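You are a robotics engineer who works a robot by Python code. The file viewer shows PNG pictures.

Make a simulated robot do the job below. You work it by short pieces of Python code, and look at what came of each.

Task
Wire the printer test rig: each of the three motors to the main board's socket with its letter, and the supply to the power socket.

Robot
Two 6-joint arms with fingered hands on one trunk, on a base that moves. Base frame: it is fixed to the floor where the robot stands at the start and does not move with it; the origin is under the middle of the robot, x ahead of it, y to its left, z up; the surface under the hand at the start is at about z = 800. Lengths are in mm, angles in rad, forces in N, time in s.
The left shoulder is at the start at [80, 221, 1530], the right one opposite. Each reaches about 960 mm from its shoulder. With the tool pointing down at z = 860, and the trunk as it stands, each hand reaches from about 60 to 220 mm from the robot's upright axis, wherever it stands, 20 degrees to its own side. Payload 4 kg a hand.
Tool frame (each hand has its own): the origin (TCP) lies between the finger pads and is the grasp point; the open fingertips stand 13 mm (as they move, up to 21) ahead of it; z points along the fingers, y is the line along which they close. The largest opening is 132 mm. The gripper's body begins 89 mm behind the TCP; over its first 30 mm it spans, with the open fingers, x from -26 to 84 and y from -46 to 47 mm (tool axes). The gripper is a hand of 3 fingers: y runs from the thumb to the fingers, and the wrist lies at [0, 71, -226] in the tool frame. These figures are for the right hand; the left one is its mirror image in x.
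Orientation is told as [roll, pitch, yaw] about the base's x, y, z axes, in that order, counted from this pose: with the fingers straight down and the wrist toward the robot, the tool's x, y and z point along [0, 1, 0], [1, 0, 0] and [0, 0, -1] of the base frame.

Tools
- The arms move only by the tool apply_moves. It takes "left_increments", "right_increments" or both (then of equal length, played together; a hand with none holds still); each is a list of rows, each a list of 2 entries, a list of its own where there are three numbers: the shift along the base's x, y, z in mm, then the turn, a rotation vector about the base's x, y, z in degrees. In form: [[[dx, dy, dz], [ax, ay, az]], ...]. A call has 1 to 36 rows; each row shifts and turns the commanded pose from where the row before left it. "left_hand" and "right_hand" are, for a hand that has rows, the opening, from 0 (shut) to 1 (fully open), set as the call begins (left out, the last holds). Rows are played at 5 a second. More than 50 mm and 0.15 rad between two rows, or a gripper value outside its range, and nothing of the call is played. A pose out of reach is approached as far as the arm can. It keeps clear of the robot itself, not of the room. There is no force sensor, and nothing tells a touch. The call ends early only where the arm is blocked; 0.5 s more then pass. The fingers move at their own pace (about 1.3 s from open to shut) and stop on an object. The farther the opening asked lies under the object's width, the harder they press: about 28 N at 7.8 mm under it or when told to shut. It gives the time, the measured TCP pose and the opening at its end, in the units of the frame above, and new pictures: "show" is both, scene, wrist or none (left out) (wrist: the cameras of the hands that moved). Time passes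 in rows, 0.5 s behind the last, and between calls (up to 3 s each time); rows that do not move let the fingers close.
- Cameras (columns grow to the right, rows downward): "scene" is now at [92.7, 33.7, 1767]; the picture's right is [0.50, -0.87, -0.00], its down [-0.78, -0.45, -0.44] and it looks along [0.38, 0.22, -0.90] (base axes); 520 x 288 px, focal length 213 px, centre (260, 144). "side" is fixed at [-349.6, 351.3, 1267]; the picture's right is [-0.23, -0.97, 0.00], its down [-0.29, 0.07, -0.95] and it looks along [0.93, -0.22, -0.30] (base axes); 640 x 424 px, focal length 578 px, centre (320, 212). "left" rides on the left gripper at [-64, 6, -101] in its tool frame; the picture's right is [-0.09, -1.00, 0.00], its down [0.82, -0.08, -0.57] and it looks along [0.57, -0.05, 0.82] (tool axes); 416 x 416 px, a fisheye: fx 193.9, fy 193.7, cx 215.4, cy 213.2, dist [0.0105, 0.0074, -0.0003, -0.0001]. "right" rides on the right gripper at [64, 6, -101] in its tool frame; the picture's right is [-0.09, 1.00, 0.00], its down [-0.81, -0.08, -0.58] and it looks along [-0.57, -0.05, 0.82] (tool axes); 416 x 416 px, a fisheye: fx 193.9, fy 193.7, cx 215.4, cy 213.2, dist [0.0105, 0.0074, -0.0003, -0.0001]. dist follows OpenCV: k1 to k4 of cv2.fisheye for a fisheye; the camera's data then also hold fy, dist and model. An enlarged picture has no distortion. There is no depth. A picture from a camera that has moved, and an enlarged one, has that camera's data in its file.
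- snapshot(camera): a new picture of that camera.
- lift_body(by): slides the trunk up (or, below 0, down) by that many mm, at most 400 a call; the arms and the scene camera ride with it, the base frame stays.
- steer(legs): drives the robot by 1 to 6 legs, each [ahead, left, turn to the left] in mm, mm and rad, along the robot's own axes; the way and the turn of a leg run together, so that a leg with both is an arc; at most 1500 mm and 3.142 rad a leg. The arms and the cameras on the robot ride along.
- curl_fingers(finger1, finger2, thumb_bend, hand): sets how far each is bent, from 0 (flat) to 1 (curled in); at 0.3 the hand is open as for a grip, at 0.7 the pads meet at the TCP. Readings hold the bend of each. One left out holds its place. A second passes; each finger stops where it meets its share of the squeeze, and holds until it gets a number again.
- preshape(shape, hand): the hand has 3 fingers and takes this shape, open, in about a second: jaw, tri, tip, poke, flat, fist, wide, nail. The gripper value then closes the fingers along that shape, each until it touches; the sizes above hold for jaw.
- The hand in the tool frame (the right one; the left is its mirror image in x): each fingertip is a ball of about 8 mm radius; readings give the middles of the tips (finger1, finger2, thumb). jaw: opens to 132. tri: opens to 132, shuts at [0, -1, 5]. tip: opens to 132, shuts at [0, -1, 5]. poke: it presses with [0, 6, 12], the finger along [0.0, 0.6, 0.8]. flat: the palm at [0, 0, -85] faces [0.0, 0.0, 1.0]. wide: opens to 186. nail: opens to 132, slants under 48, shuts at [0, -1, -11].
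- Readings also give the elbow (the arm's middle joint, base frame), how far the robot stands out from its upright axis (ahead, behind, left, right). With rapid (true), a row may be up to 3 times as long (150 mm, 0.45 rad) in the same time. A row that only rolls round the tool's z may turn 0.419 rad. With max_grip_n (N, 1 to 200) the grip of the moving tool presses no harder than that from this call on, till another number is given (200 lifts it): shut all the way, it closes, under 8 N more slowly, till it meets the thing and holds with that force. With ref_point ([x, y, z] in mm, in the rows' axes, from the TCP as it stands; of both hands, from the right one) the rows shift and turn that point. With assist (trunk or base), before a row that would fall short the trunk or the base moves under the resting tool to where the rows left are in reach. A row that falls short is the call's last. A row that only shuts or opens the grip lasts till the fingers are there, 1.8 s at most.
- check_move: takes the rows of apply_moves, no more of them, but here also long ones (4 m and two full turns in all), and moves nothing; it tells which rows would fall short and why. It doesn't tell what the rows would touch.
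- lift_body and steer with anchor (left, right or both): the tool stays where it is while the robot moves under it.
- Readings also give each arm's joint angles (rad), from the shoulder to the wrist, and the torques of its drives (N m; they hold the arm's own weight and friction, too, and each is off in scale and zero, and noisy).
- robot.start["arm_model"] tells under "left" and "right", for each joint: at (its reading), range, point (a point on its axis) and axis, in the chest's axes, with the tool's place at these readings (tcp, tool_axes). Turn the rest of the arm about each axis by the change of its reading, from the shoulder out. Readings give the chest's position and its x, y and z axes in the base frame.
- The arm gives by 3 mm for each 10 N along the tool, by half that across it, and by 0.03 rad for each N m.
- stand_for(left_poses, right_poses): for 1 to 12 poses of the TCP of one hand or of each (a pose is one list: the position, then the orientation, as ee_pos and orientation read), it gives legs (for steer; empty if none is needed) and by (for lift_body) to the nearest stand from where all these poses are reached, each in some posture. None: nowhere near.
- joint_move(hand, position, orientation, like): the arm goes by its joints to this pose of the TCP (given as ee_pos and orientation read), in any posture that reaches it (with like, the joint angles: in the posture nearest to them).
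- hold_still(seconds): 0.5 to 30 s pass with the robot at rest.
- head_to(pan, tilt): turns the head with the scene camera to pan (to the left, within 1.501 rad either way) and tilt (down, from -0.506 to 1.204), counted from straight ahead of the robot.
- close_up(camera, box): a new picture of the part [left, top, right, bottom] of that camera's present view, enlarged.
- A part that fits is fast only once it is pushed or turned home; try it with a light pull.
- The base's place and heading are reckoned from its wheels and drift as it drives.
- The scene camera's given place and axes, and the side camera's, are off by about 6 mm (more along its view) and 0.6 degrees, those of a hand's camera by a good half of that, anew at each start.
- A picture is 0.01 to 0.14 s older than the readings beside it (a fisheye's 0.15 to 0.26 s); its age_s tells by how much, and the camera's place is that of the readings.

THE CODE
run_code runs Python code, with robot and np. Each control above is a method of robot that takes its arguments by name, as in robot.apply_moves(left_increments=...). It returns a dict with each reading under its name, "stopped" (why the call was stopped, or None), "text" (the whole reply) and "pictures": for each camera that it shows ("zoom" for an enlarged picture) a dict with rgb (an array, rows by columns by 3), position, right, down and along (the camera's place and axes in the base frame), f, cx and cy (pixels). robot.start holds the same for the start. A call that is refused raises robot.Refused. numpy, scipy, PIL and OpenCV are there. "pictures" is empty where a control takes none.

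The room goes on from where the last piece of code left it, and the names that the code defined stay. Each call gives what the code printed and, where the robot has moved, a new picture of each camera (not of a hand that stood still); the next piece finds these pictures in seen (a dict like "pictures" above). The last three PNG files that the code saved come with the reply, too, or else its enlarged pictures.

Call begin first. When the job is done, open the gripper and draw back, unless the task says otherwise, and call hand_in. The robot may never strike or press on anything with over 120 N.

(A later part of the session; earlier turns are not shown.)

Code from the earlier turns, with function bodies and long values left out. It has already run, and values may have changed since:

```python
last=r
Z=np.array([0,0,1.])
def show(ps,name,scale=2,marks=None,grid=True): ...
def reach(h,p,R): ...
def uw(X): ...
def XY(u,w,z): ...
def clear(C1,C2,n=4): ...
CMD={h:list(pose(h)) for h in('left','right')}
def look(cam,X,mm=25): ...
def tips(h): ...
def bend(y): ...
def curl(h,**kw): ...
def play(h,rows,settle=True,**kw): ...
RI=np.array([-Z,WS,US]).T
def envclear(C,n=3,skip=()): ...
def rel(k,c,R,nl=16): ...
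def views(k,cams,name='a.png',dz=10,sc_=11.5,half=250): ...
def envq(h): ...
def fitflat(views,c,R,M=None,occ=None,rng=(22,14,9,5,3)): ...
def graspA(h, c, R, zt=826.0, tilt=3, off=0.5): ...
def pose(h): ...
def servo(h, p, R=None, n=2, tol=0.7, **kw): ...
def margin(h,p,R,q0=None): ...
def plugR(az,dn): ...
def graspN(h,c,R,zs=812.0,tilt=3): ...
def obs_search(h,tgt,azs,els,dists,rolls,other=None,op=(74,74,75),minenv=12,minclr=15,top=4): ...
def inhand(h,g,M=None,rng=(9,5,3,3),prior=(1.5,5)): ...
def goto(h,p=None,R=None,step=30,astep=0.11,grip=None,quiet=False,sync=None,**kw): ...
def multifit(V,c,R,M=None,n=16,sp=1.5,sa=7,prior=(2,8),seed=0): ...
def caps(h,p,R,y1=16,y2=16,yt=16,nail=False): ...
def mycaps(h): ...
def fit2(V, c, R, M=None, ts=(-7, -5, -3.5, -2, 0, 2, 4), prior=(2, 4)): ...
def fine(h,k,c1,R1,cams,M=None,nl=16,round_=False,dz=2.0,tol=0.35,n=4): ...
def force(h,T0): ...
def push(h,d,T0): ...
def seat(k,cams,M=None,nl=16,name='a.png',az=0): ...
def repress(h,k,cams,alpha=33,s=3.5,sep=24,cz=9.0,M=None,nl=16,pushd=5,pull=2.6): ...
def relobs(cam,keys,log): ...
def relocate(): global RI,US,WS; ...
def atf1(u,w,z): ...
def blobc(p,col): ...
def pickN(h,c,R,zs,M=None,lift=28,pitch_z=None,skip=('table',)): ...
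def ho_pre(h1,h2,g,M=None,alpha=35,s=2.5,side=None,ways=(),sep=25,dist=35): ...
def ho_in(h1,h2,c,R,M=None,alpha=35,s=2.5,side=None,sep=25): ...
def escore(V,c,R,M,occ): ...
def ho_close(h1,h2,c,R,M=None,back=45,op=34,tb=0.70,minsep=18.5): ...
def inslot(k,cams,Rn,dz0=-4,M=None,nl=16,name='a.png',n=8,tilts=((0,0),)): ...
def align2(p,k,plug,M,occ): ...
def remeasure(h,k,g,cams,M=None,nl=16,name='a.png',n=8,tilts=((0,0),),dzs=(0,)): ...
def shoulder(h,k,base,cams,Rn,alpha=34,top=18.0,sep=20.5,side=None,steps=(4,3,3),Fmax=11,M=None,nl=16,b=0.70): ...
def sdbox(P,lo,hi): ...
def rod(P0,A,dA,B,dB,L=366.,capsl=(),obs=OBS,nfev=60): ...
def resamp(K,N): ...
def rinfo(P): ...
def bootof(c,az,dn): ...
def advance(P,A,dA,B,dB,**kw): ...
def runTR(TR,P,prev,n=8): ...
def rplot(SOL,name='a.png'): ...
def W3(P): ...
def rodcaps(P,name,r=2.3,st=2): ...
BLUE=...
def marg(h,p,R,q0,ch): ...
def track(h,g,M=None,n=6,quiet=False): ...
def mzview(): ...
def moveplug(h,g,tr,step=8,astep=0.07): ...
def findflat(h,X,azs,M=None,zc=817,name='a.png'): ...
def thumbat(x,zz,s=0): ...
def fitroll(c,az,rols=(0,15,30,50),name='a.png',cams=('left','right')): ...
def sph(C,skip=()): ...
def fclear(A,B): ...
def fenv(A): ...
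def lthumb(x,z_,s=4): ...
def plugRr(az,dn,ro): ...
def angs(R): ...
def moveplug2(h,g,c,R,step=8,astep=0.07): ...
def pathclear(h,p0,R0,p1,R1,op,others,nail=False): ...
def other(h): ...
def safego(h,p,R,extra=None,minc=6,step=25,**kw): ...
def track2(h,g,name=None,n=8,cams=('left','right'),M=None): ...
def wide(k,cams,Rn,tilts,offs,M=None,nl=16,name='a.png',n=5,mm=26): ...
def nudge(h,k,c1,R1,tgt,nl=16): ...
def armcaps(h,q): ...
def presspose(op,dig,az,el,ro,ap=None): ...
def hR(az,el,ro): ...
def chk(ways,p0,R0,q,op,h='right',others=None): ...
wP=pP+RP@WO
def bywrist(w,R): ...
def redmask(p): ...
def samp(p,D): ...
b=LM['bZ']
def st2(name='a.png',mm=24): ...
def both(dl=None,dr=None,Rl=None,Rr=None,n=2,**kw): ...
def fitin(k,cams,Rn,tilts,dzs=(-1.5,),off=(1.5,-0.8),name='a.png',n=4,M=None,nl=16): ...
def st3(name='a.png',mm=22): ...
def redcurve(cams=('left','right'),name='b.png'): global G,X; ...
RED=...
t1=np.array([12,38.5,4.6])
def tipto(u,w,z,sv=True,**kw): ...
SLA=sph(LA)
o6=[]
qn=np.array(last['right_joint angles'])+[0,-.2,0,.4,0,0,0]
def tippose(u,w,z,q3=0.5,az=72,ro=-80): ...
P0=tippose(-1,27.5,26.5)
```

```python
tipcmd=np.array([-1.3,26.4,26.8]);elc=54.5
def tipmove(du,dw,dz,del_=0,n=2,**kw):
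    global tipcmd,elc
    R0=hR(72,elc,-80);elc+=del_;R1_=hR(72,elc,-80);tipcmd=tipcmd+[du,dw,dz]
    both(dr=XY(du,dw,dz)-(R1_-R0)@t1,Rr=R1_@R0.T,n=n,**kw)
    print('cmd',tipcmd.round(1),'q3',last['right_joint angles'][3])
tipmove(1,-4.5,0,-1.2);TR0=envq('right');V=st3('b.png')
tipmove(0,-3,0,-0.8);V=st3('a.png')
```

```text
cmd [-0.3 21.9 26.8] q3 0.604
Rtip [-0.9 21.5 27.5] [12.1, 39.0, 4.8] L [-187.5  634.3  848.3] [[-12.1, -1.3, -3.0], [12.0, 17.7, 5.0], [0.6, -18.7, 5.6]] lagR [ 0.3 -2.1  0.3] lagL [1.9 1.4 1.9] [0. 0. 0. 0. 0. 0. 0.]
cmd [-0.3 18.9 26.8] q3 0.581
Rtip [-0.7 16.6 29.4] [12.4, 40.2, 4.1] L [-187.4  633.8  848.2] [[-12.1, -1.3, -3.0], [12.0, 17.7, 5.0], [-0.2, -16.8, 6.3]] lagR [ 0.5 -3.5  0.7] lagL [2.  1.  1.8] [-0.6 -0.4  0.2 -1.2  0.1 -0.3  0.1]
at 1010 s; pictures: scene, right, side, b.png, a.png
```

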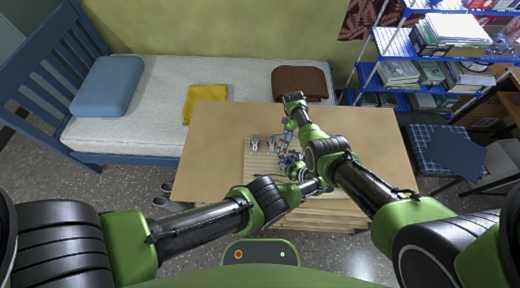

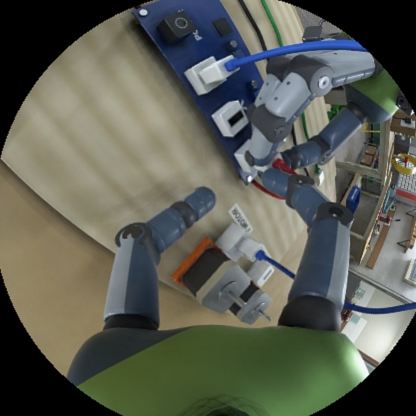

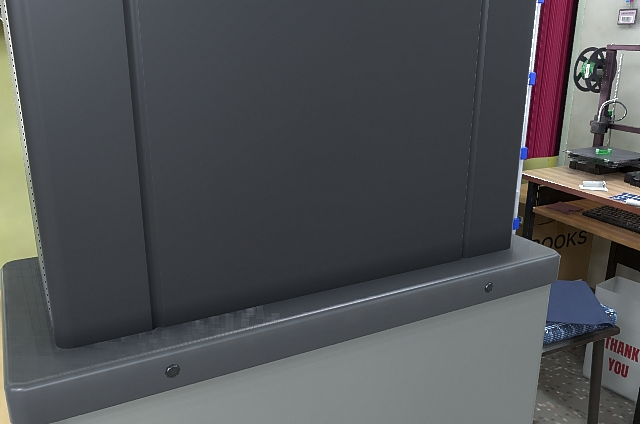

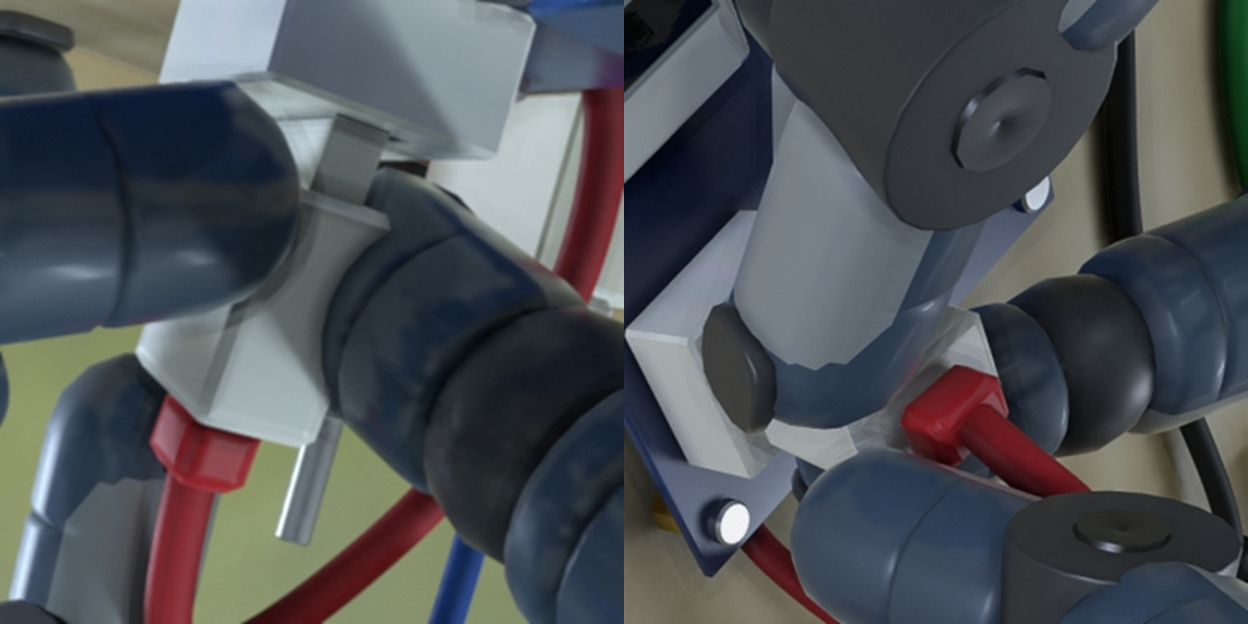

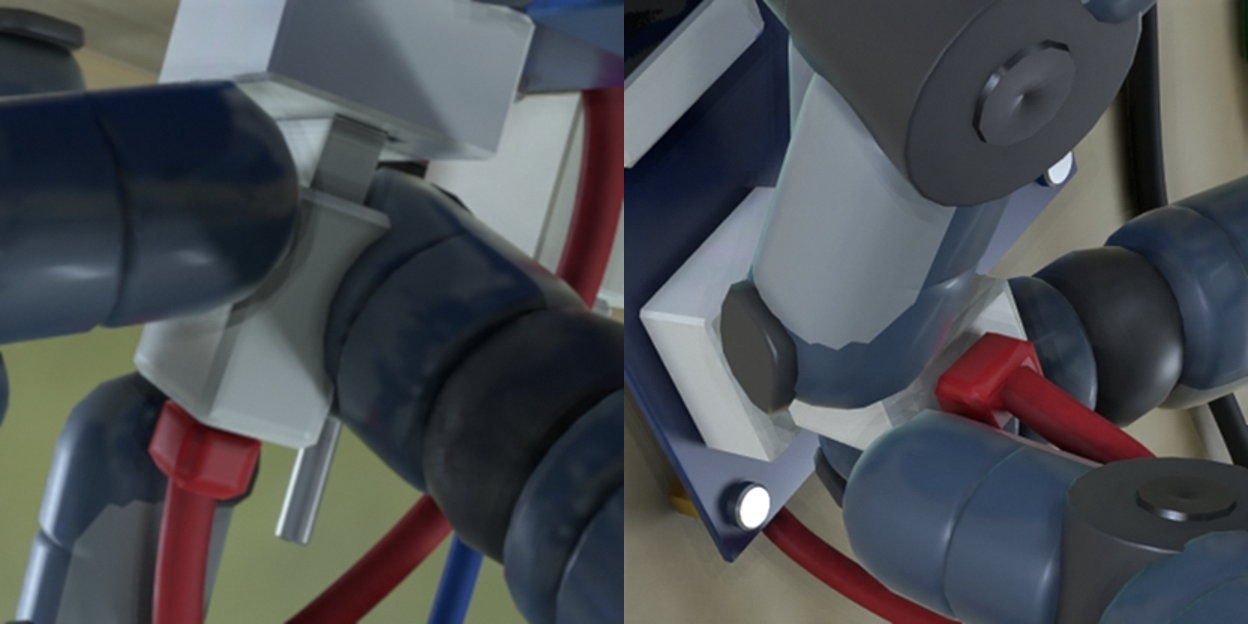

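```python
tipmove(0.3,-2.5,-1,-0.5);V=st3('b.png')
c1,R1=fitin('bZ',['left','right'],RI,[(0,-4),(0,-9),(4,-6)],dzs=(-2.7,),off=(1,1),name='a.png')
```

```text
cmd [-0.  16.4 25.8] q3 0.565
Rtip [-2.1 16.  27.2] [11.5, 40.4, 4.4] L [-188.6  633.4  849.1] [[-12.1, -1.3, -3.0], [12.0, 17.7, 5.0], [-0.2, -16.8, 6.3]] lagR [ 0.  -1.8 -0.4] lagL [0.8 0.6 2.7] [-0.7 -1.6  0.  -1.  -0.4 -0.  -0. ]
tip du 1.38 dw 1.97 dz -2.22 | tilt u 1.5 w -6.7 yaw -2.2 (120, 0.73, 0.66, 0.65)
tip du 1.16 dw 2.35 dz -2.42 | tilt u 0.4 w -4.3 yaw -2.2 (118, 0.52, 0.75, 0.63)
tip du 1.40 dw 1.60 dz -2.51 | tilt u -0.7 w -2.7 yaw -0.3 (88, 0.43, 0.93, 0.59)
at 1012 s; pictures: scene, side, b.png, a.png
```

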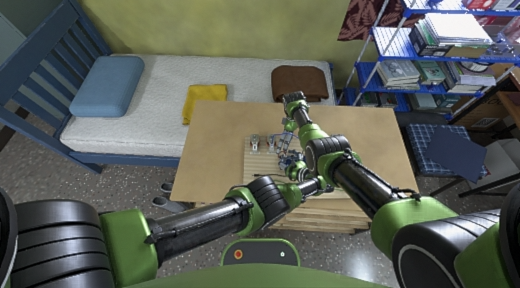

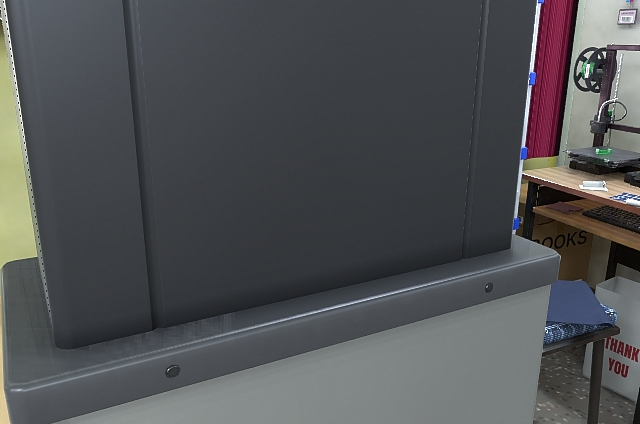

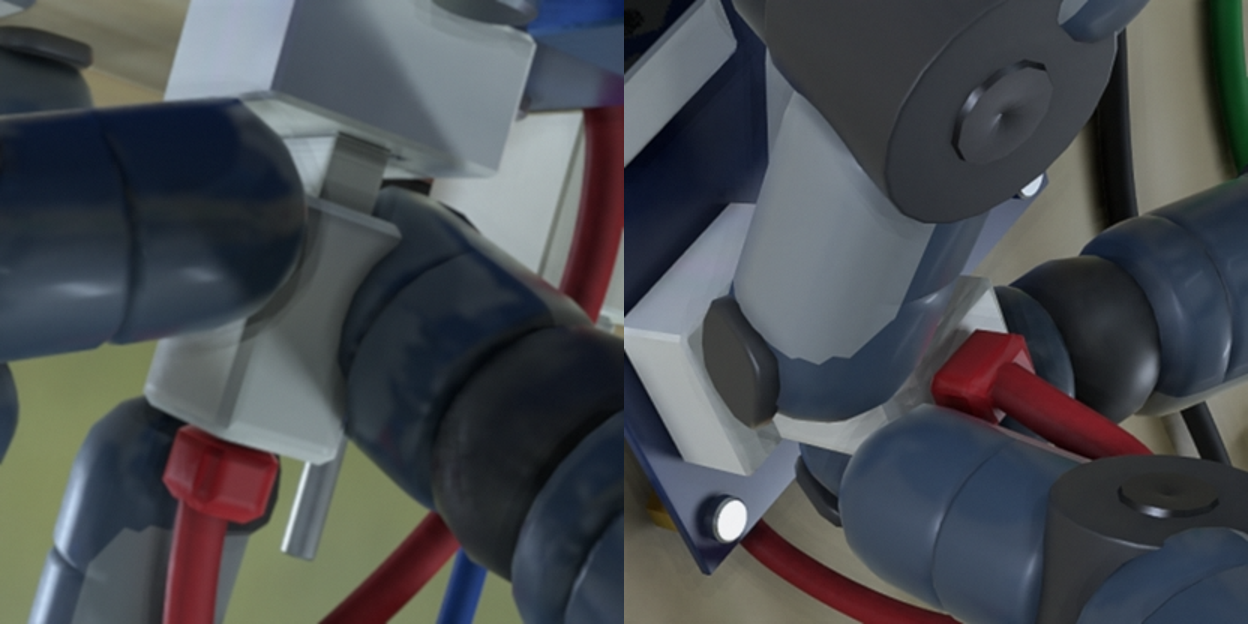

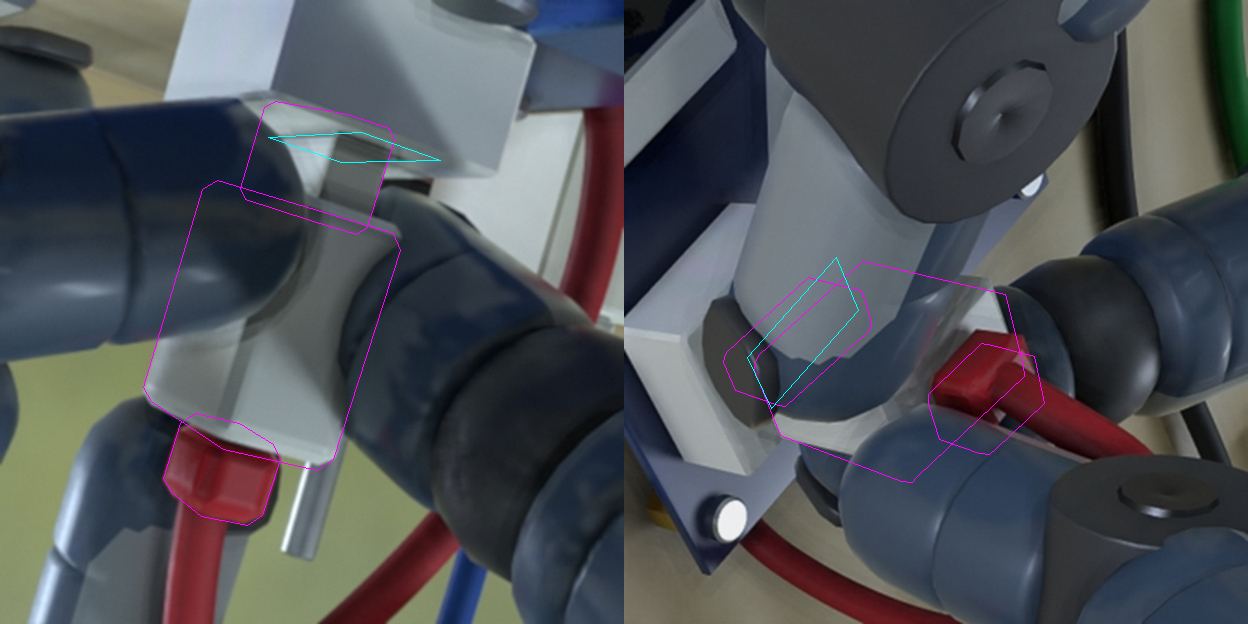

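```python
tipmove(0.7,-1.0,-2.5,0.2);V=st3('b.png')
play('left',[[[0,0,0],[0,0,0]]]*2,max_grip_n=4)
tipmove(0,-0.3,-2.5,0.4);V=st3('a.png')
```

```text
cmd [ 0.7 15.4 23.3] q3 0.567
Rtip [ 1.1 15.8 26.7] [12.2, 39.8, 4.4] L [-188.6  633.7  849. ] [[-12.1, -1.3, -3.0], [12.0, 17.7, 5.0], [-0.2, -16.8, 6.3]] lagR [ 1.7 -1.1  1.8] lagL [0.8 0.8 2.6] [-0.2 -4.   0.2 -2.4 -0.1 -0.1 -0.1]
cmd [ 0.7 15.1 20.8] q3 0.562
Rtip [-0.2 12.3 25.5] [12.0, 40.6, 6.3] L [-189.   633.5  848.8] [[-12.1, -1.3, -3.0], [12.0, 17.7, 5.0], [0.0, -18.6, 6.9]] lagR [ 1.2 -3.   3.9] lagL [0.4 0.7 2.5] [-0.2 -6.   0.1 -2.7 -0.6  0.5 -0. ]
at 1017 s; pictures: scene, side, b.png, a.png
```

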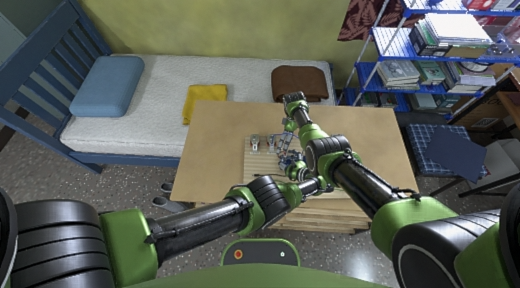

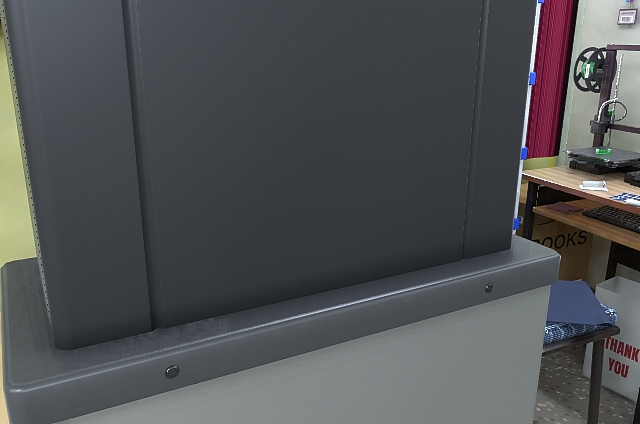

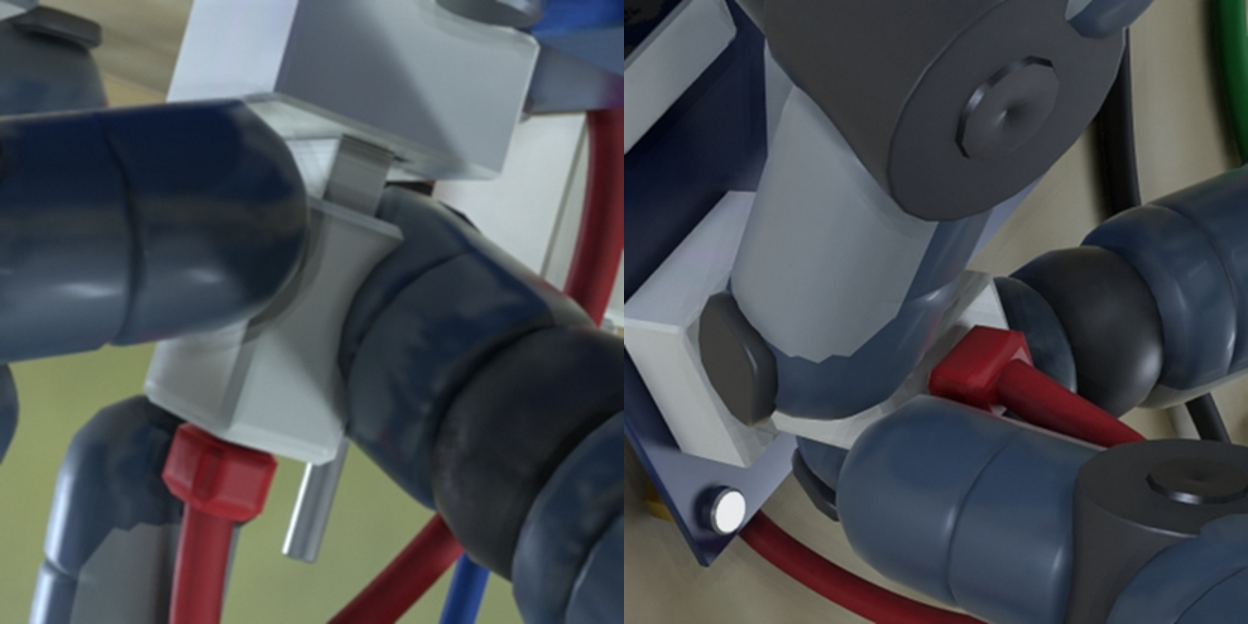

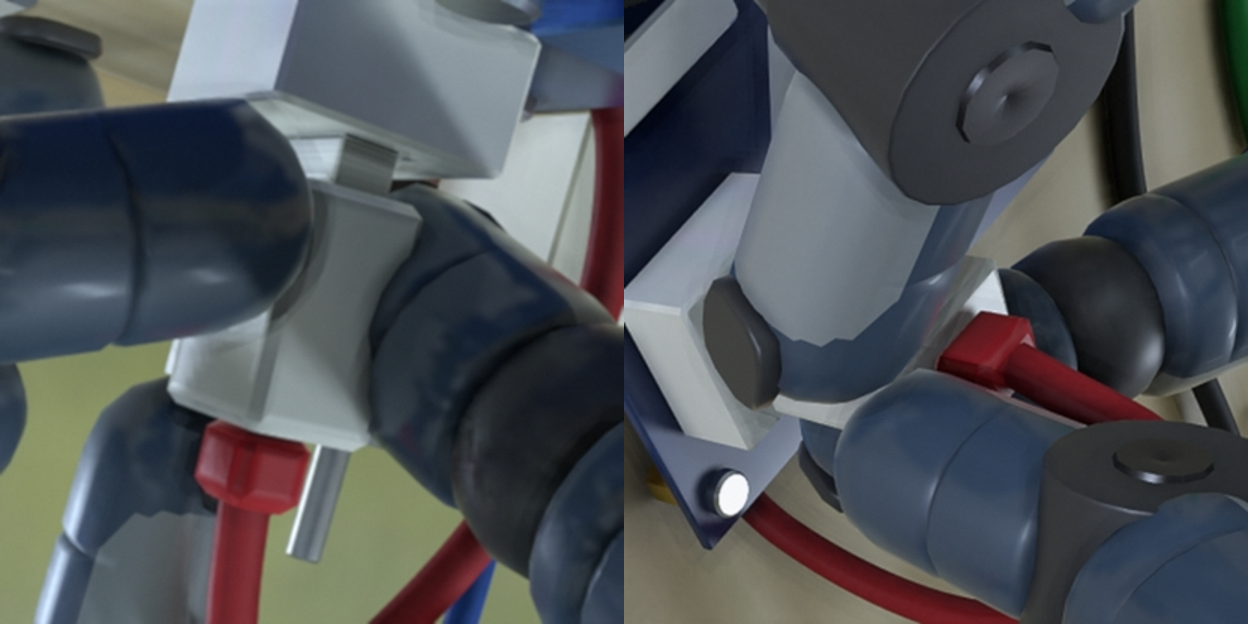

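```python
tipmove(0.6,0.3,-2.5,0.4);V=st3('b.png')
tipmove(0.2,0.3,-2,0.4);V=st3('a.png');print(envclear(mycaps('right'),2))
```

```text
cmd [ 1.3 15.4 18.3] q3 0.578
Rtip [ 1.1 16.5 23.6] [12.1, 39.8, 3.7] L [-188.4  632.6  847.6] [[-12.0, -1.5, -4.3], [12.0, 17.7, 5.0], [-0.6, -18.6, 6.7]] lagR [ 0.9 -0.9  3.1] lagL [ 1.  -0.2  1.2] [-0.9 -5.4  0.1 -2.7 -0.3  0.4 -0. ]
cmd [ 1.5 15.7 16.3] q3 0.578
Rtip [ 0.7 14.2 23.8] [12.0, 42.3, 7.2] L [-188.9  632.3  847.5] [[-12.2, -0.5, -3.6], [12.0, 17.7, 5.0], [-0.6, -18.6, 6.7]] lagR [2.2 0.2 6.7] lagL [ 0.5 -0.5  1.1] [-0.9 -8.3  0.3 -4.4 -0.   0.4  0. ]
[(7.9, 't2', 'base'), (10.9, 't1', 'base')]
at 1020 s; pictures: scene, right, side, b.png, a.png
```

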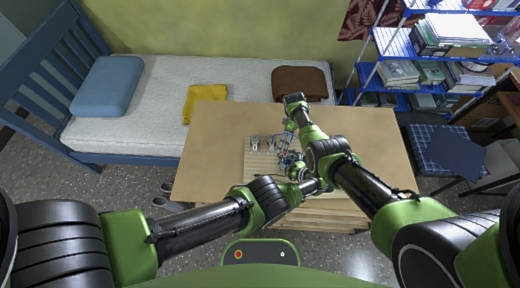

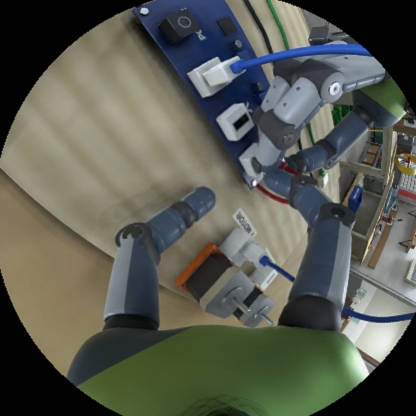

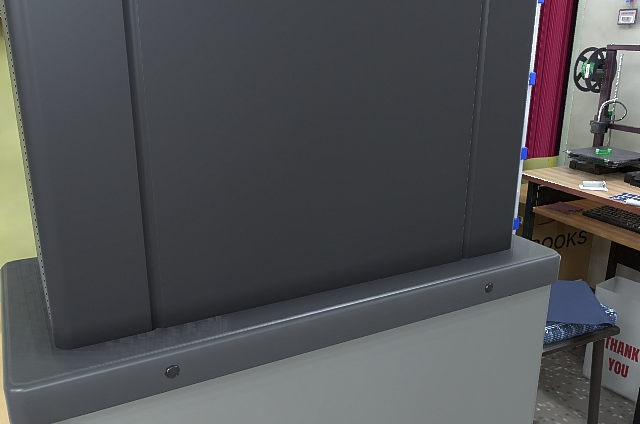

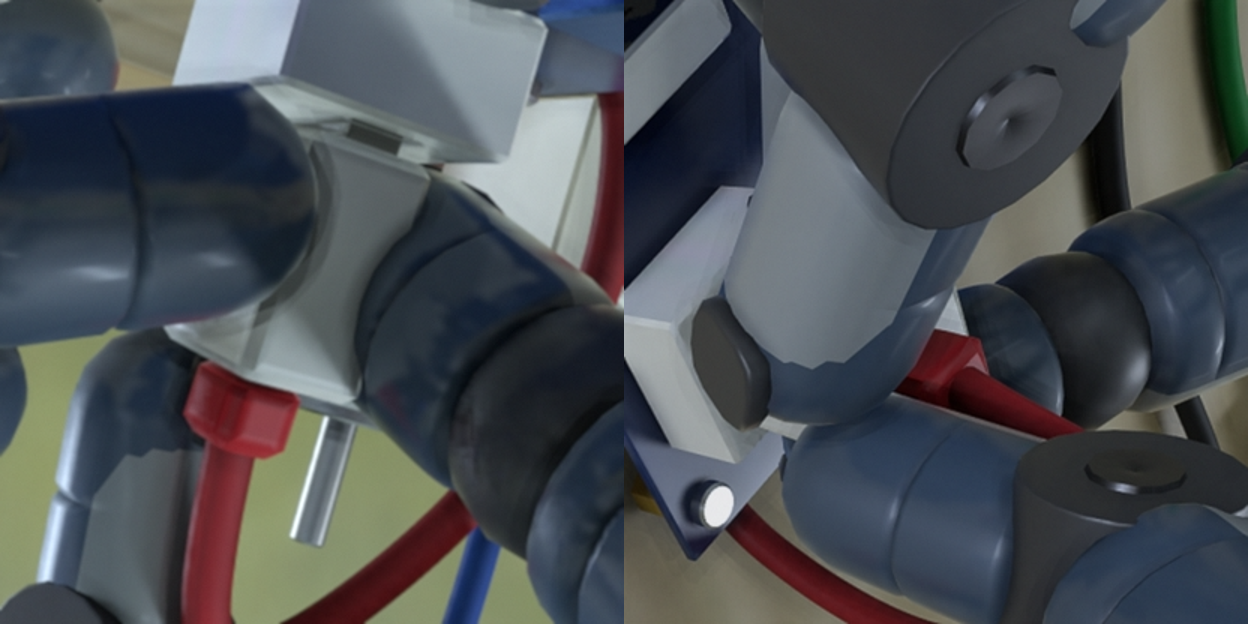

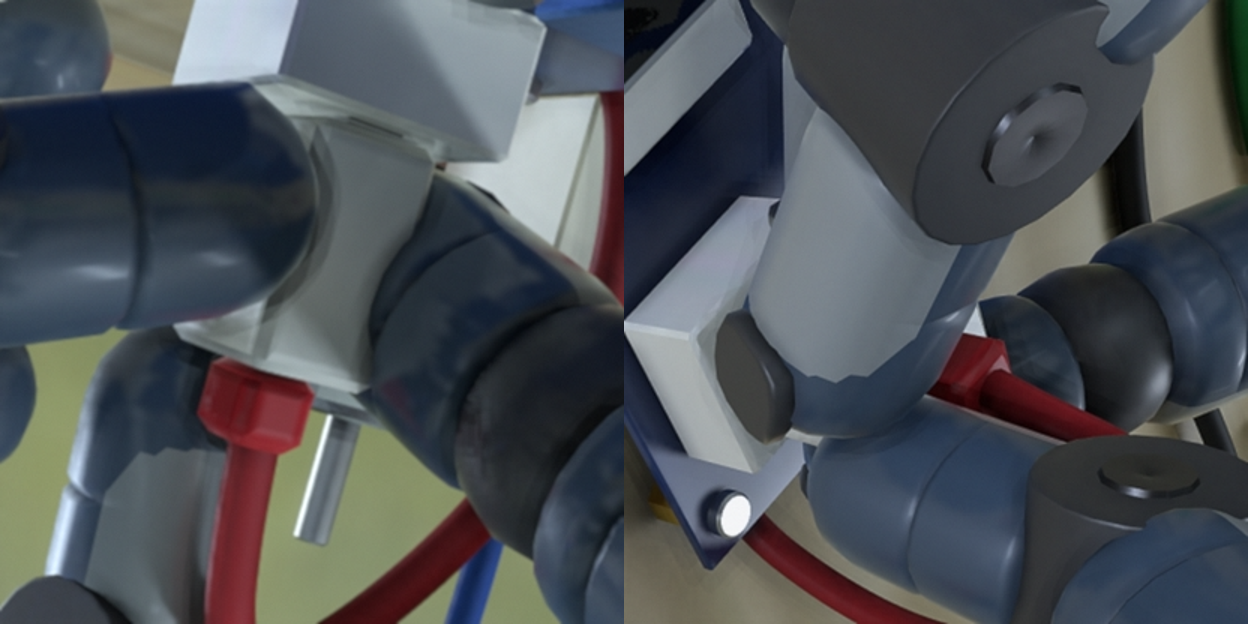

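```python
play('left',[[[0,0,1.5],[0,0,0]]],max_grip_n=200,settle=False)
curl('left',finger1=bend(17),thumb_bend=bend(25),finger2=bend(30))
tipmove(0,-0.3,-0.7,0.1);V=st3('a.png')
```

```text
left tips [[-12.0, 17.0, 4.5], [11.9, 30.3, 5.5], [0.2, -28.6, 5.0]] [0.64, 0.56, 0.59]
cmd [ 1.5 15.4 15.6] q3 0.579
Rtip [ 0.7 14.  21.7] [12.0, 40.2, 5.3] L [-189.8  632.1  848.1] [[-12.6, 23.2, 3.2], [11.9, 30.3, 5.5], [0.2, -28.6, 5.0]] lagR [ 1.  -2.4  4.8] lagL [-0.4 -0.8  0.3] [ 0.3 -6.7 -0.2 -2.5 -1.   1.2 -0. ]
at 1024 s; pictures: scene, left, side, a.png
```

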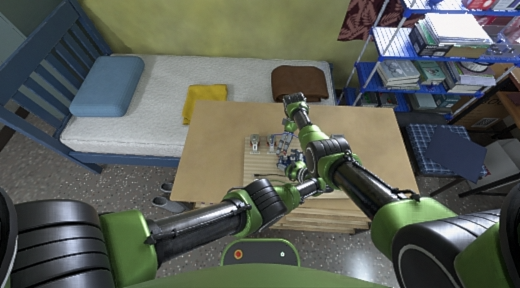

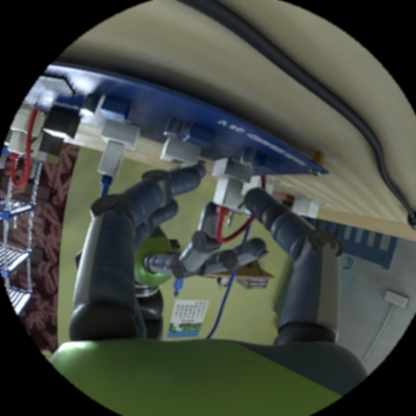

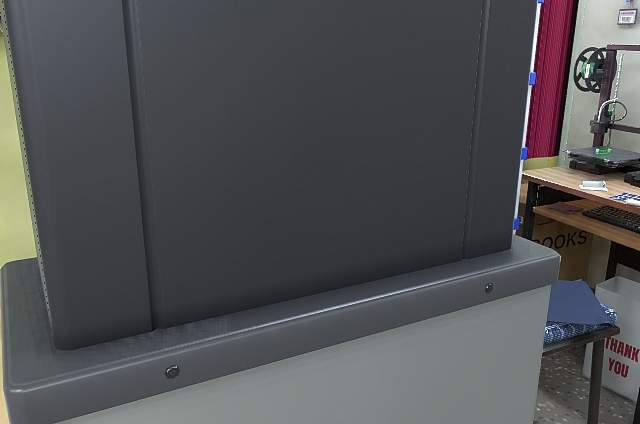

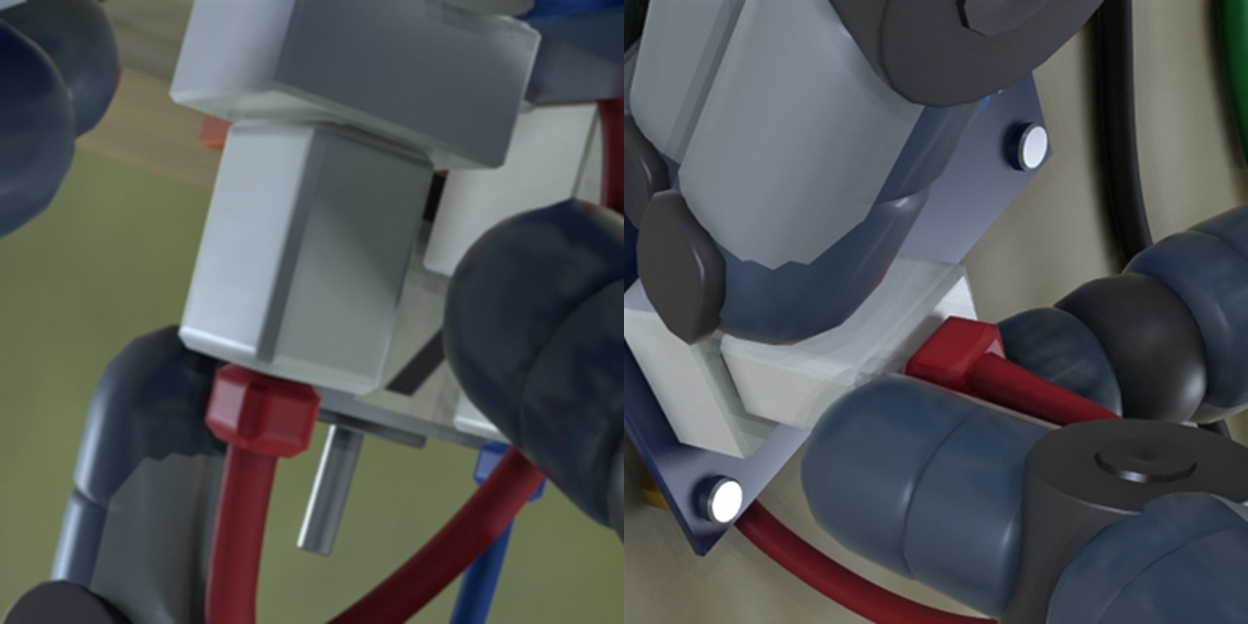

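```python
tipmove(0,1.5,8,-0.8,n=3);tipmove(0,7,10,0,n=3);V=st3('a.png')
tipmove(2,10,25,0,n=4)
views('bZ',['left','right'],'b.png',dz=14,sc_=10,half=300)
```

```text
cmd [ 1.5 16.9 23.6] q3 0.613
cmd [ 1.5 23.9 33.6] q3 0.609
Rtip [ 1.6 22.4 34.8] [11.9, 39.3, 5.2] L [-187.8  632.8  847.5] [[-12.0, 16.5, 6.0], [11.9, 30.3, 5.5], [0.7, -26.6, 4.4]] lagR [ 1.8 -3.   0.8] lagL [ 1.5 -0.  -0.4] [-0.4  0.2 -0.1  0.2 -0.1 -0.1  0. ]
cmd [ 3.5 33.9 58.6] q3 0.684
at 1030 s; pictures: scene, right, left, side, a.png, b.png
```

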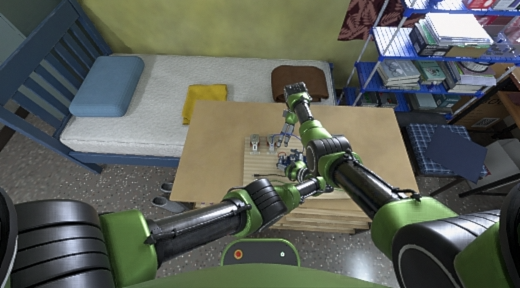

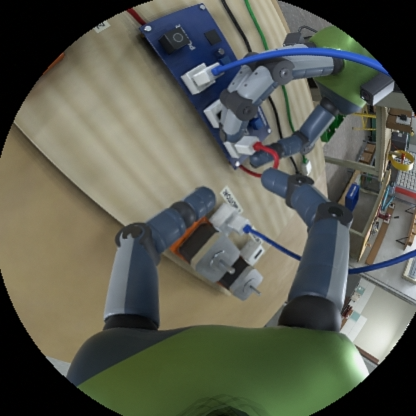

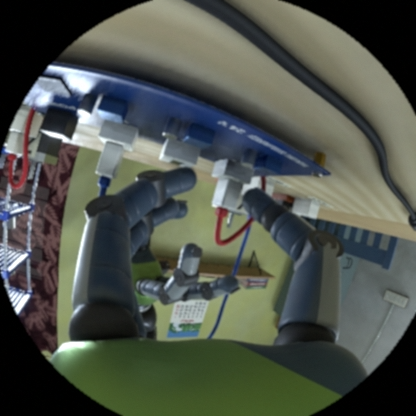

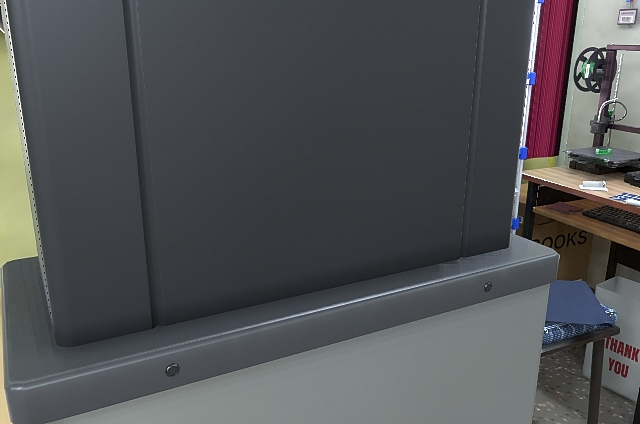

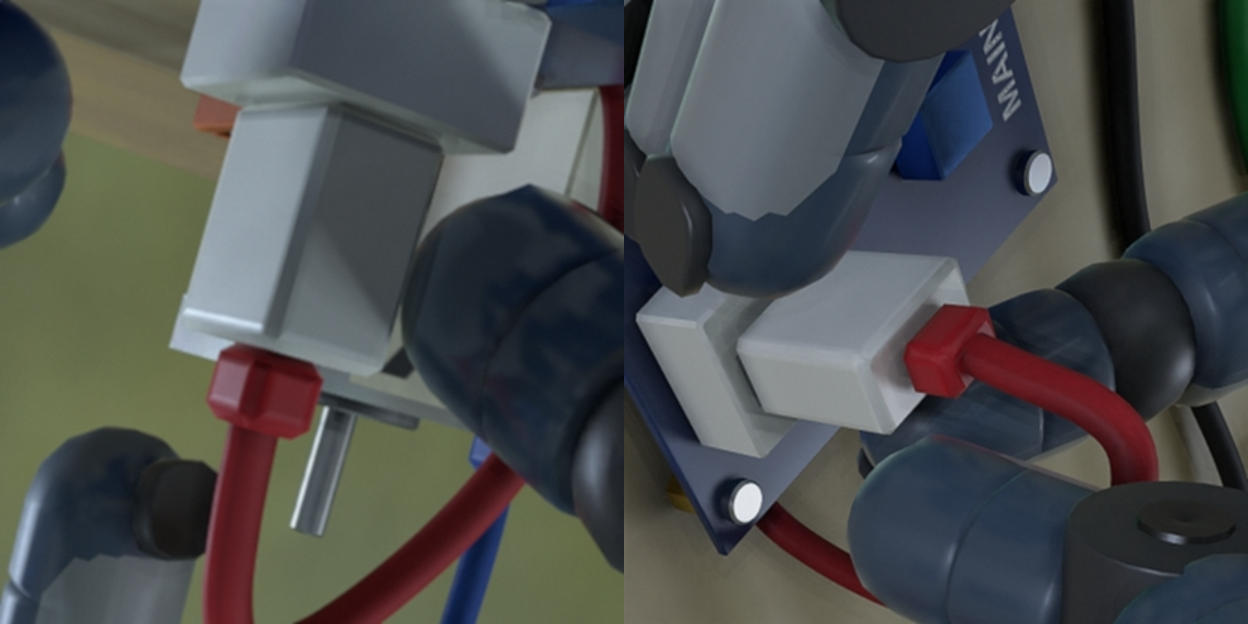

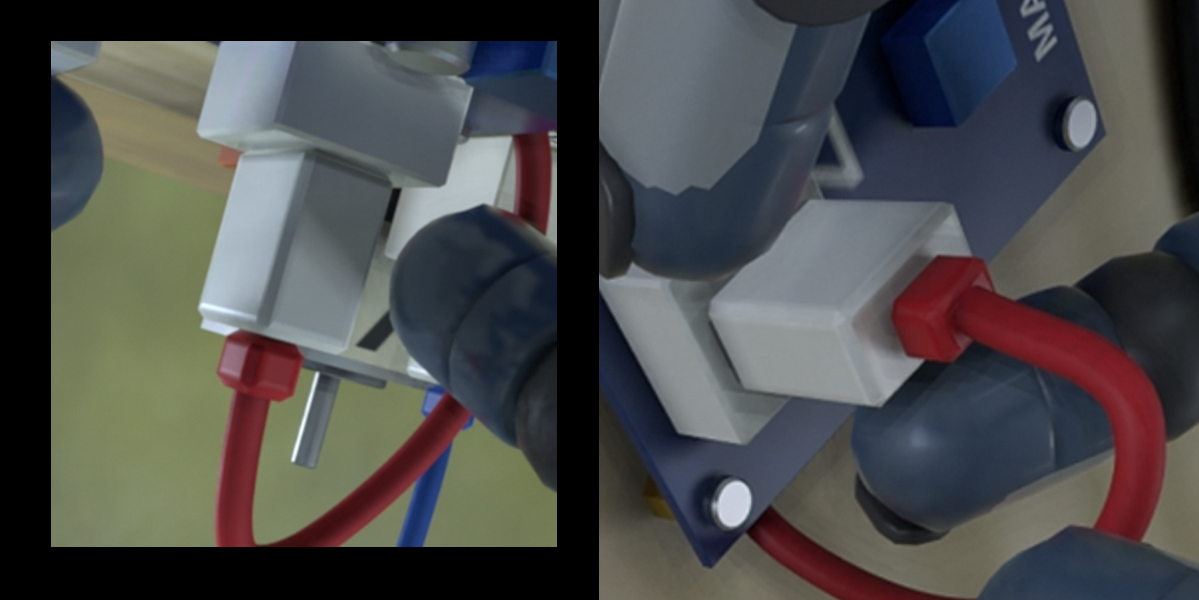

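```python
RED=[('r0',b+XY(-1,0,24),b+XY(-3,2,36),2.3),('r1',b+XY(-3,2,36),b+XY(-10,6,41),2.3),('r2',b+XY(-10,6,41),b+XY(-26,12,26),3),('r3',b+XY(-26,12,26),b+XY(-32,12,0),4.),('plugbZ',b+XY(0,0,3),b+XY(0,0,15),9.)]
CMD['right']=list(pose('right'))
ways=[bywrist(wP+XY(20,0,55),hR(60,62,-80)),(XY(-40,720,975),hR(20,48,-80)),(XY(-20,600,980),hR(0,50,-85))]
chk(ways,*pose('right'),np.array(last['right_joint angles']),(39,74,8),others=[mycaps('left'),BLUE,RED])
for w_ in ways:
    if not safego('right',*w_,extra=BLUE+RED): break
pl,Rl=pose('left')
print(pathclear('left',pl,Rl,pl-30*Rl[:,2]+3*Z,Rl,(17,30,27),[RED,BLUE]))
```

```text
[-128.  723.  891.] (46.7, [24.4, 31.8, 32.7]) 0.51 [-0.   0.6  0.   0.9 -0.2 -1.4 -2.4] 14 98
[-40. 720. 975.] (54.0, [49.1, 45.6, 68.7]) 0.19 [ 0.2  0.6  0.   1.1 -0.  -1.8 -2. ] 65 207
[-20. 600. 980.] (87.8, [70.1, 63.1, 99.0]) 0.0 [ 0.4  0.2  0.   1.7 -0.  -2.  -1.9] 55 212
  clear 46.7 [24.5, 31.7]
  clear 54.1 [49.6, 44.9]
  clear 88.0 [70.8, 63.3]
(0.2, [1.6, 13.3])
at 1036 s; pictures: scene, right, side
```

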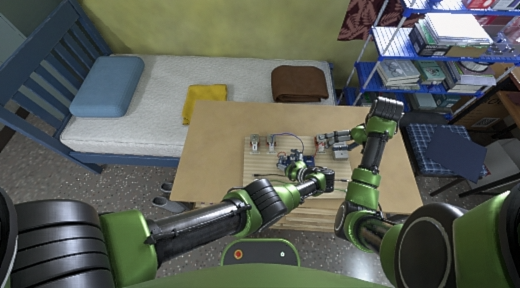

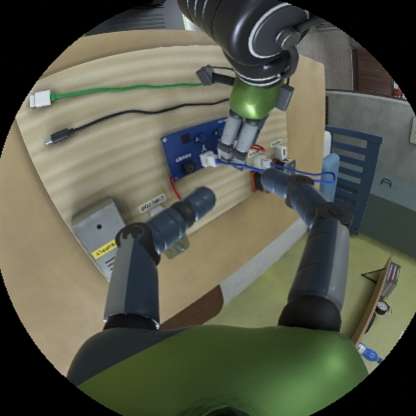

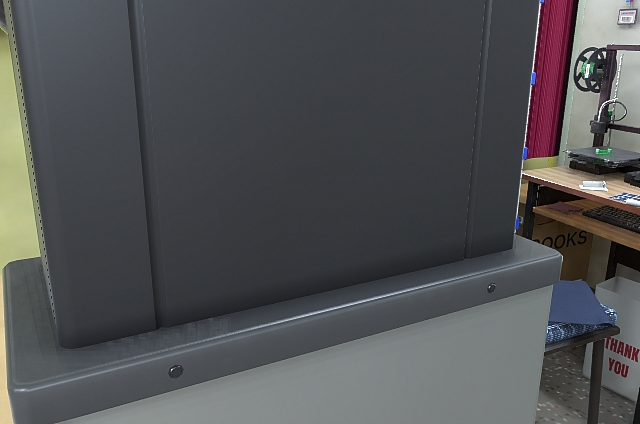

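```python
goto('left',CMD['left'][0]+XY(-1.5,0,3),quiet=True,sync=False)
goto('left',CMD['left'][0]-35*Rl[:,2]+2*Z,step=8,quiet=True,sync=False)
views('bZ',['left'],'b.png',dz=12,sc_=10,half=280)
safego('left',CMD['left'][0]+XY(-30,-40,50),CMD['left'][1],extra=BLUE+RED)
BLUE0=list(BLUE);BLUE=BLUE0+RED
curl('right',thumb_bend=0.3,finger1=0.3)
show([look('scene',XY(-150,560,815),330)],'a.png',3)
views('mZ',['right'],'c.png',dz=12,sc_=9,half=280)
print(last['right_joint angles'],last['left_joint angles'])
```

```text
clear 32.5 [96.3, 30.6]
NO: left hand would fall short: row 2 (row 2: joint 5 at its end (1 is at the shoulder); short by 9.0 mm and 0.0 rad; the last pose is in reach with the trunk moved by 50.0 mm; with assist the robot looks for a place from which the rows are in reach)
right tips [[12.0, 74.0, 6.1], [-11.2, 74.2, 4.4], [0.1, -74.9, 3.4]] [0.3, 0.29, 0.29]
[0.365, 0.215, 0.0, 1.737, -0.021, -2.004, -1.876] [-1.072, 0.492, 0.0, 0.738, -0.85, -1.826, 0.375]
at 1042 s; pictures: scene, right, left, side, b.png, a.png, c.png
```

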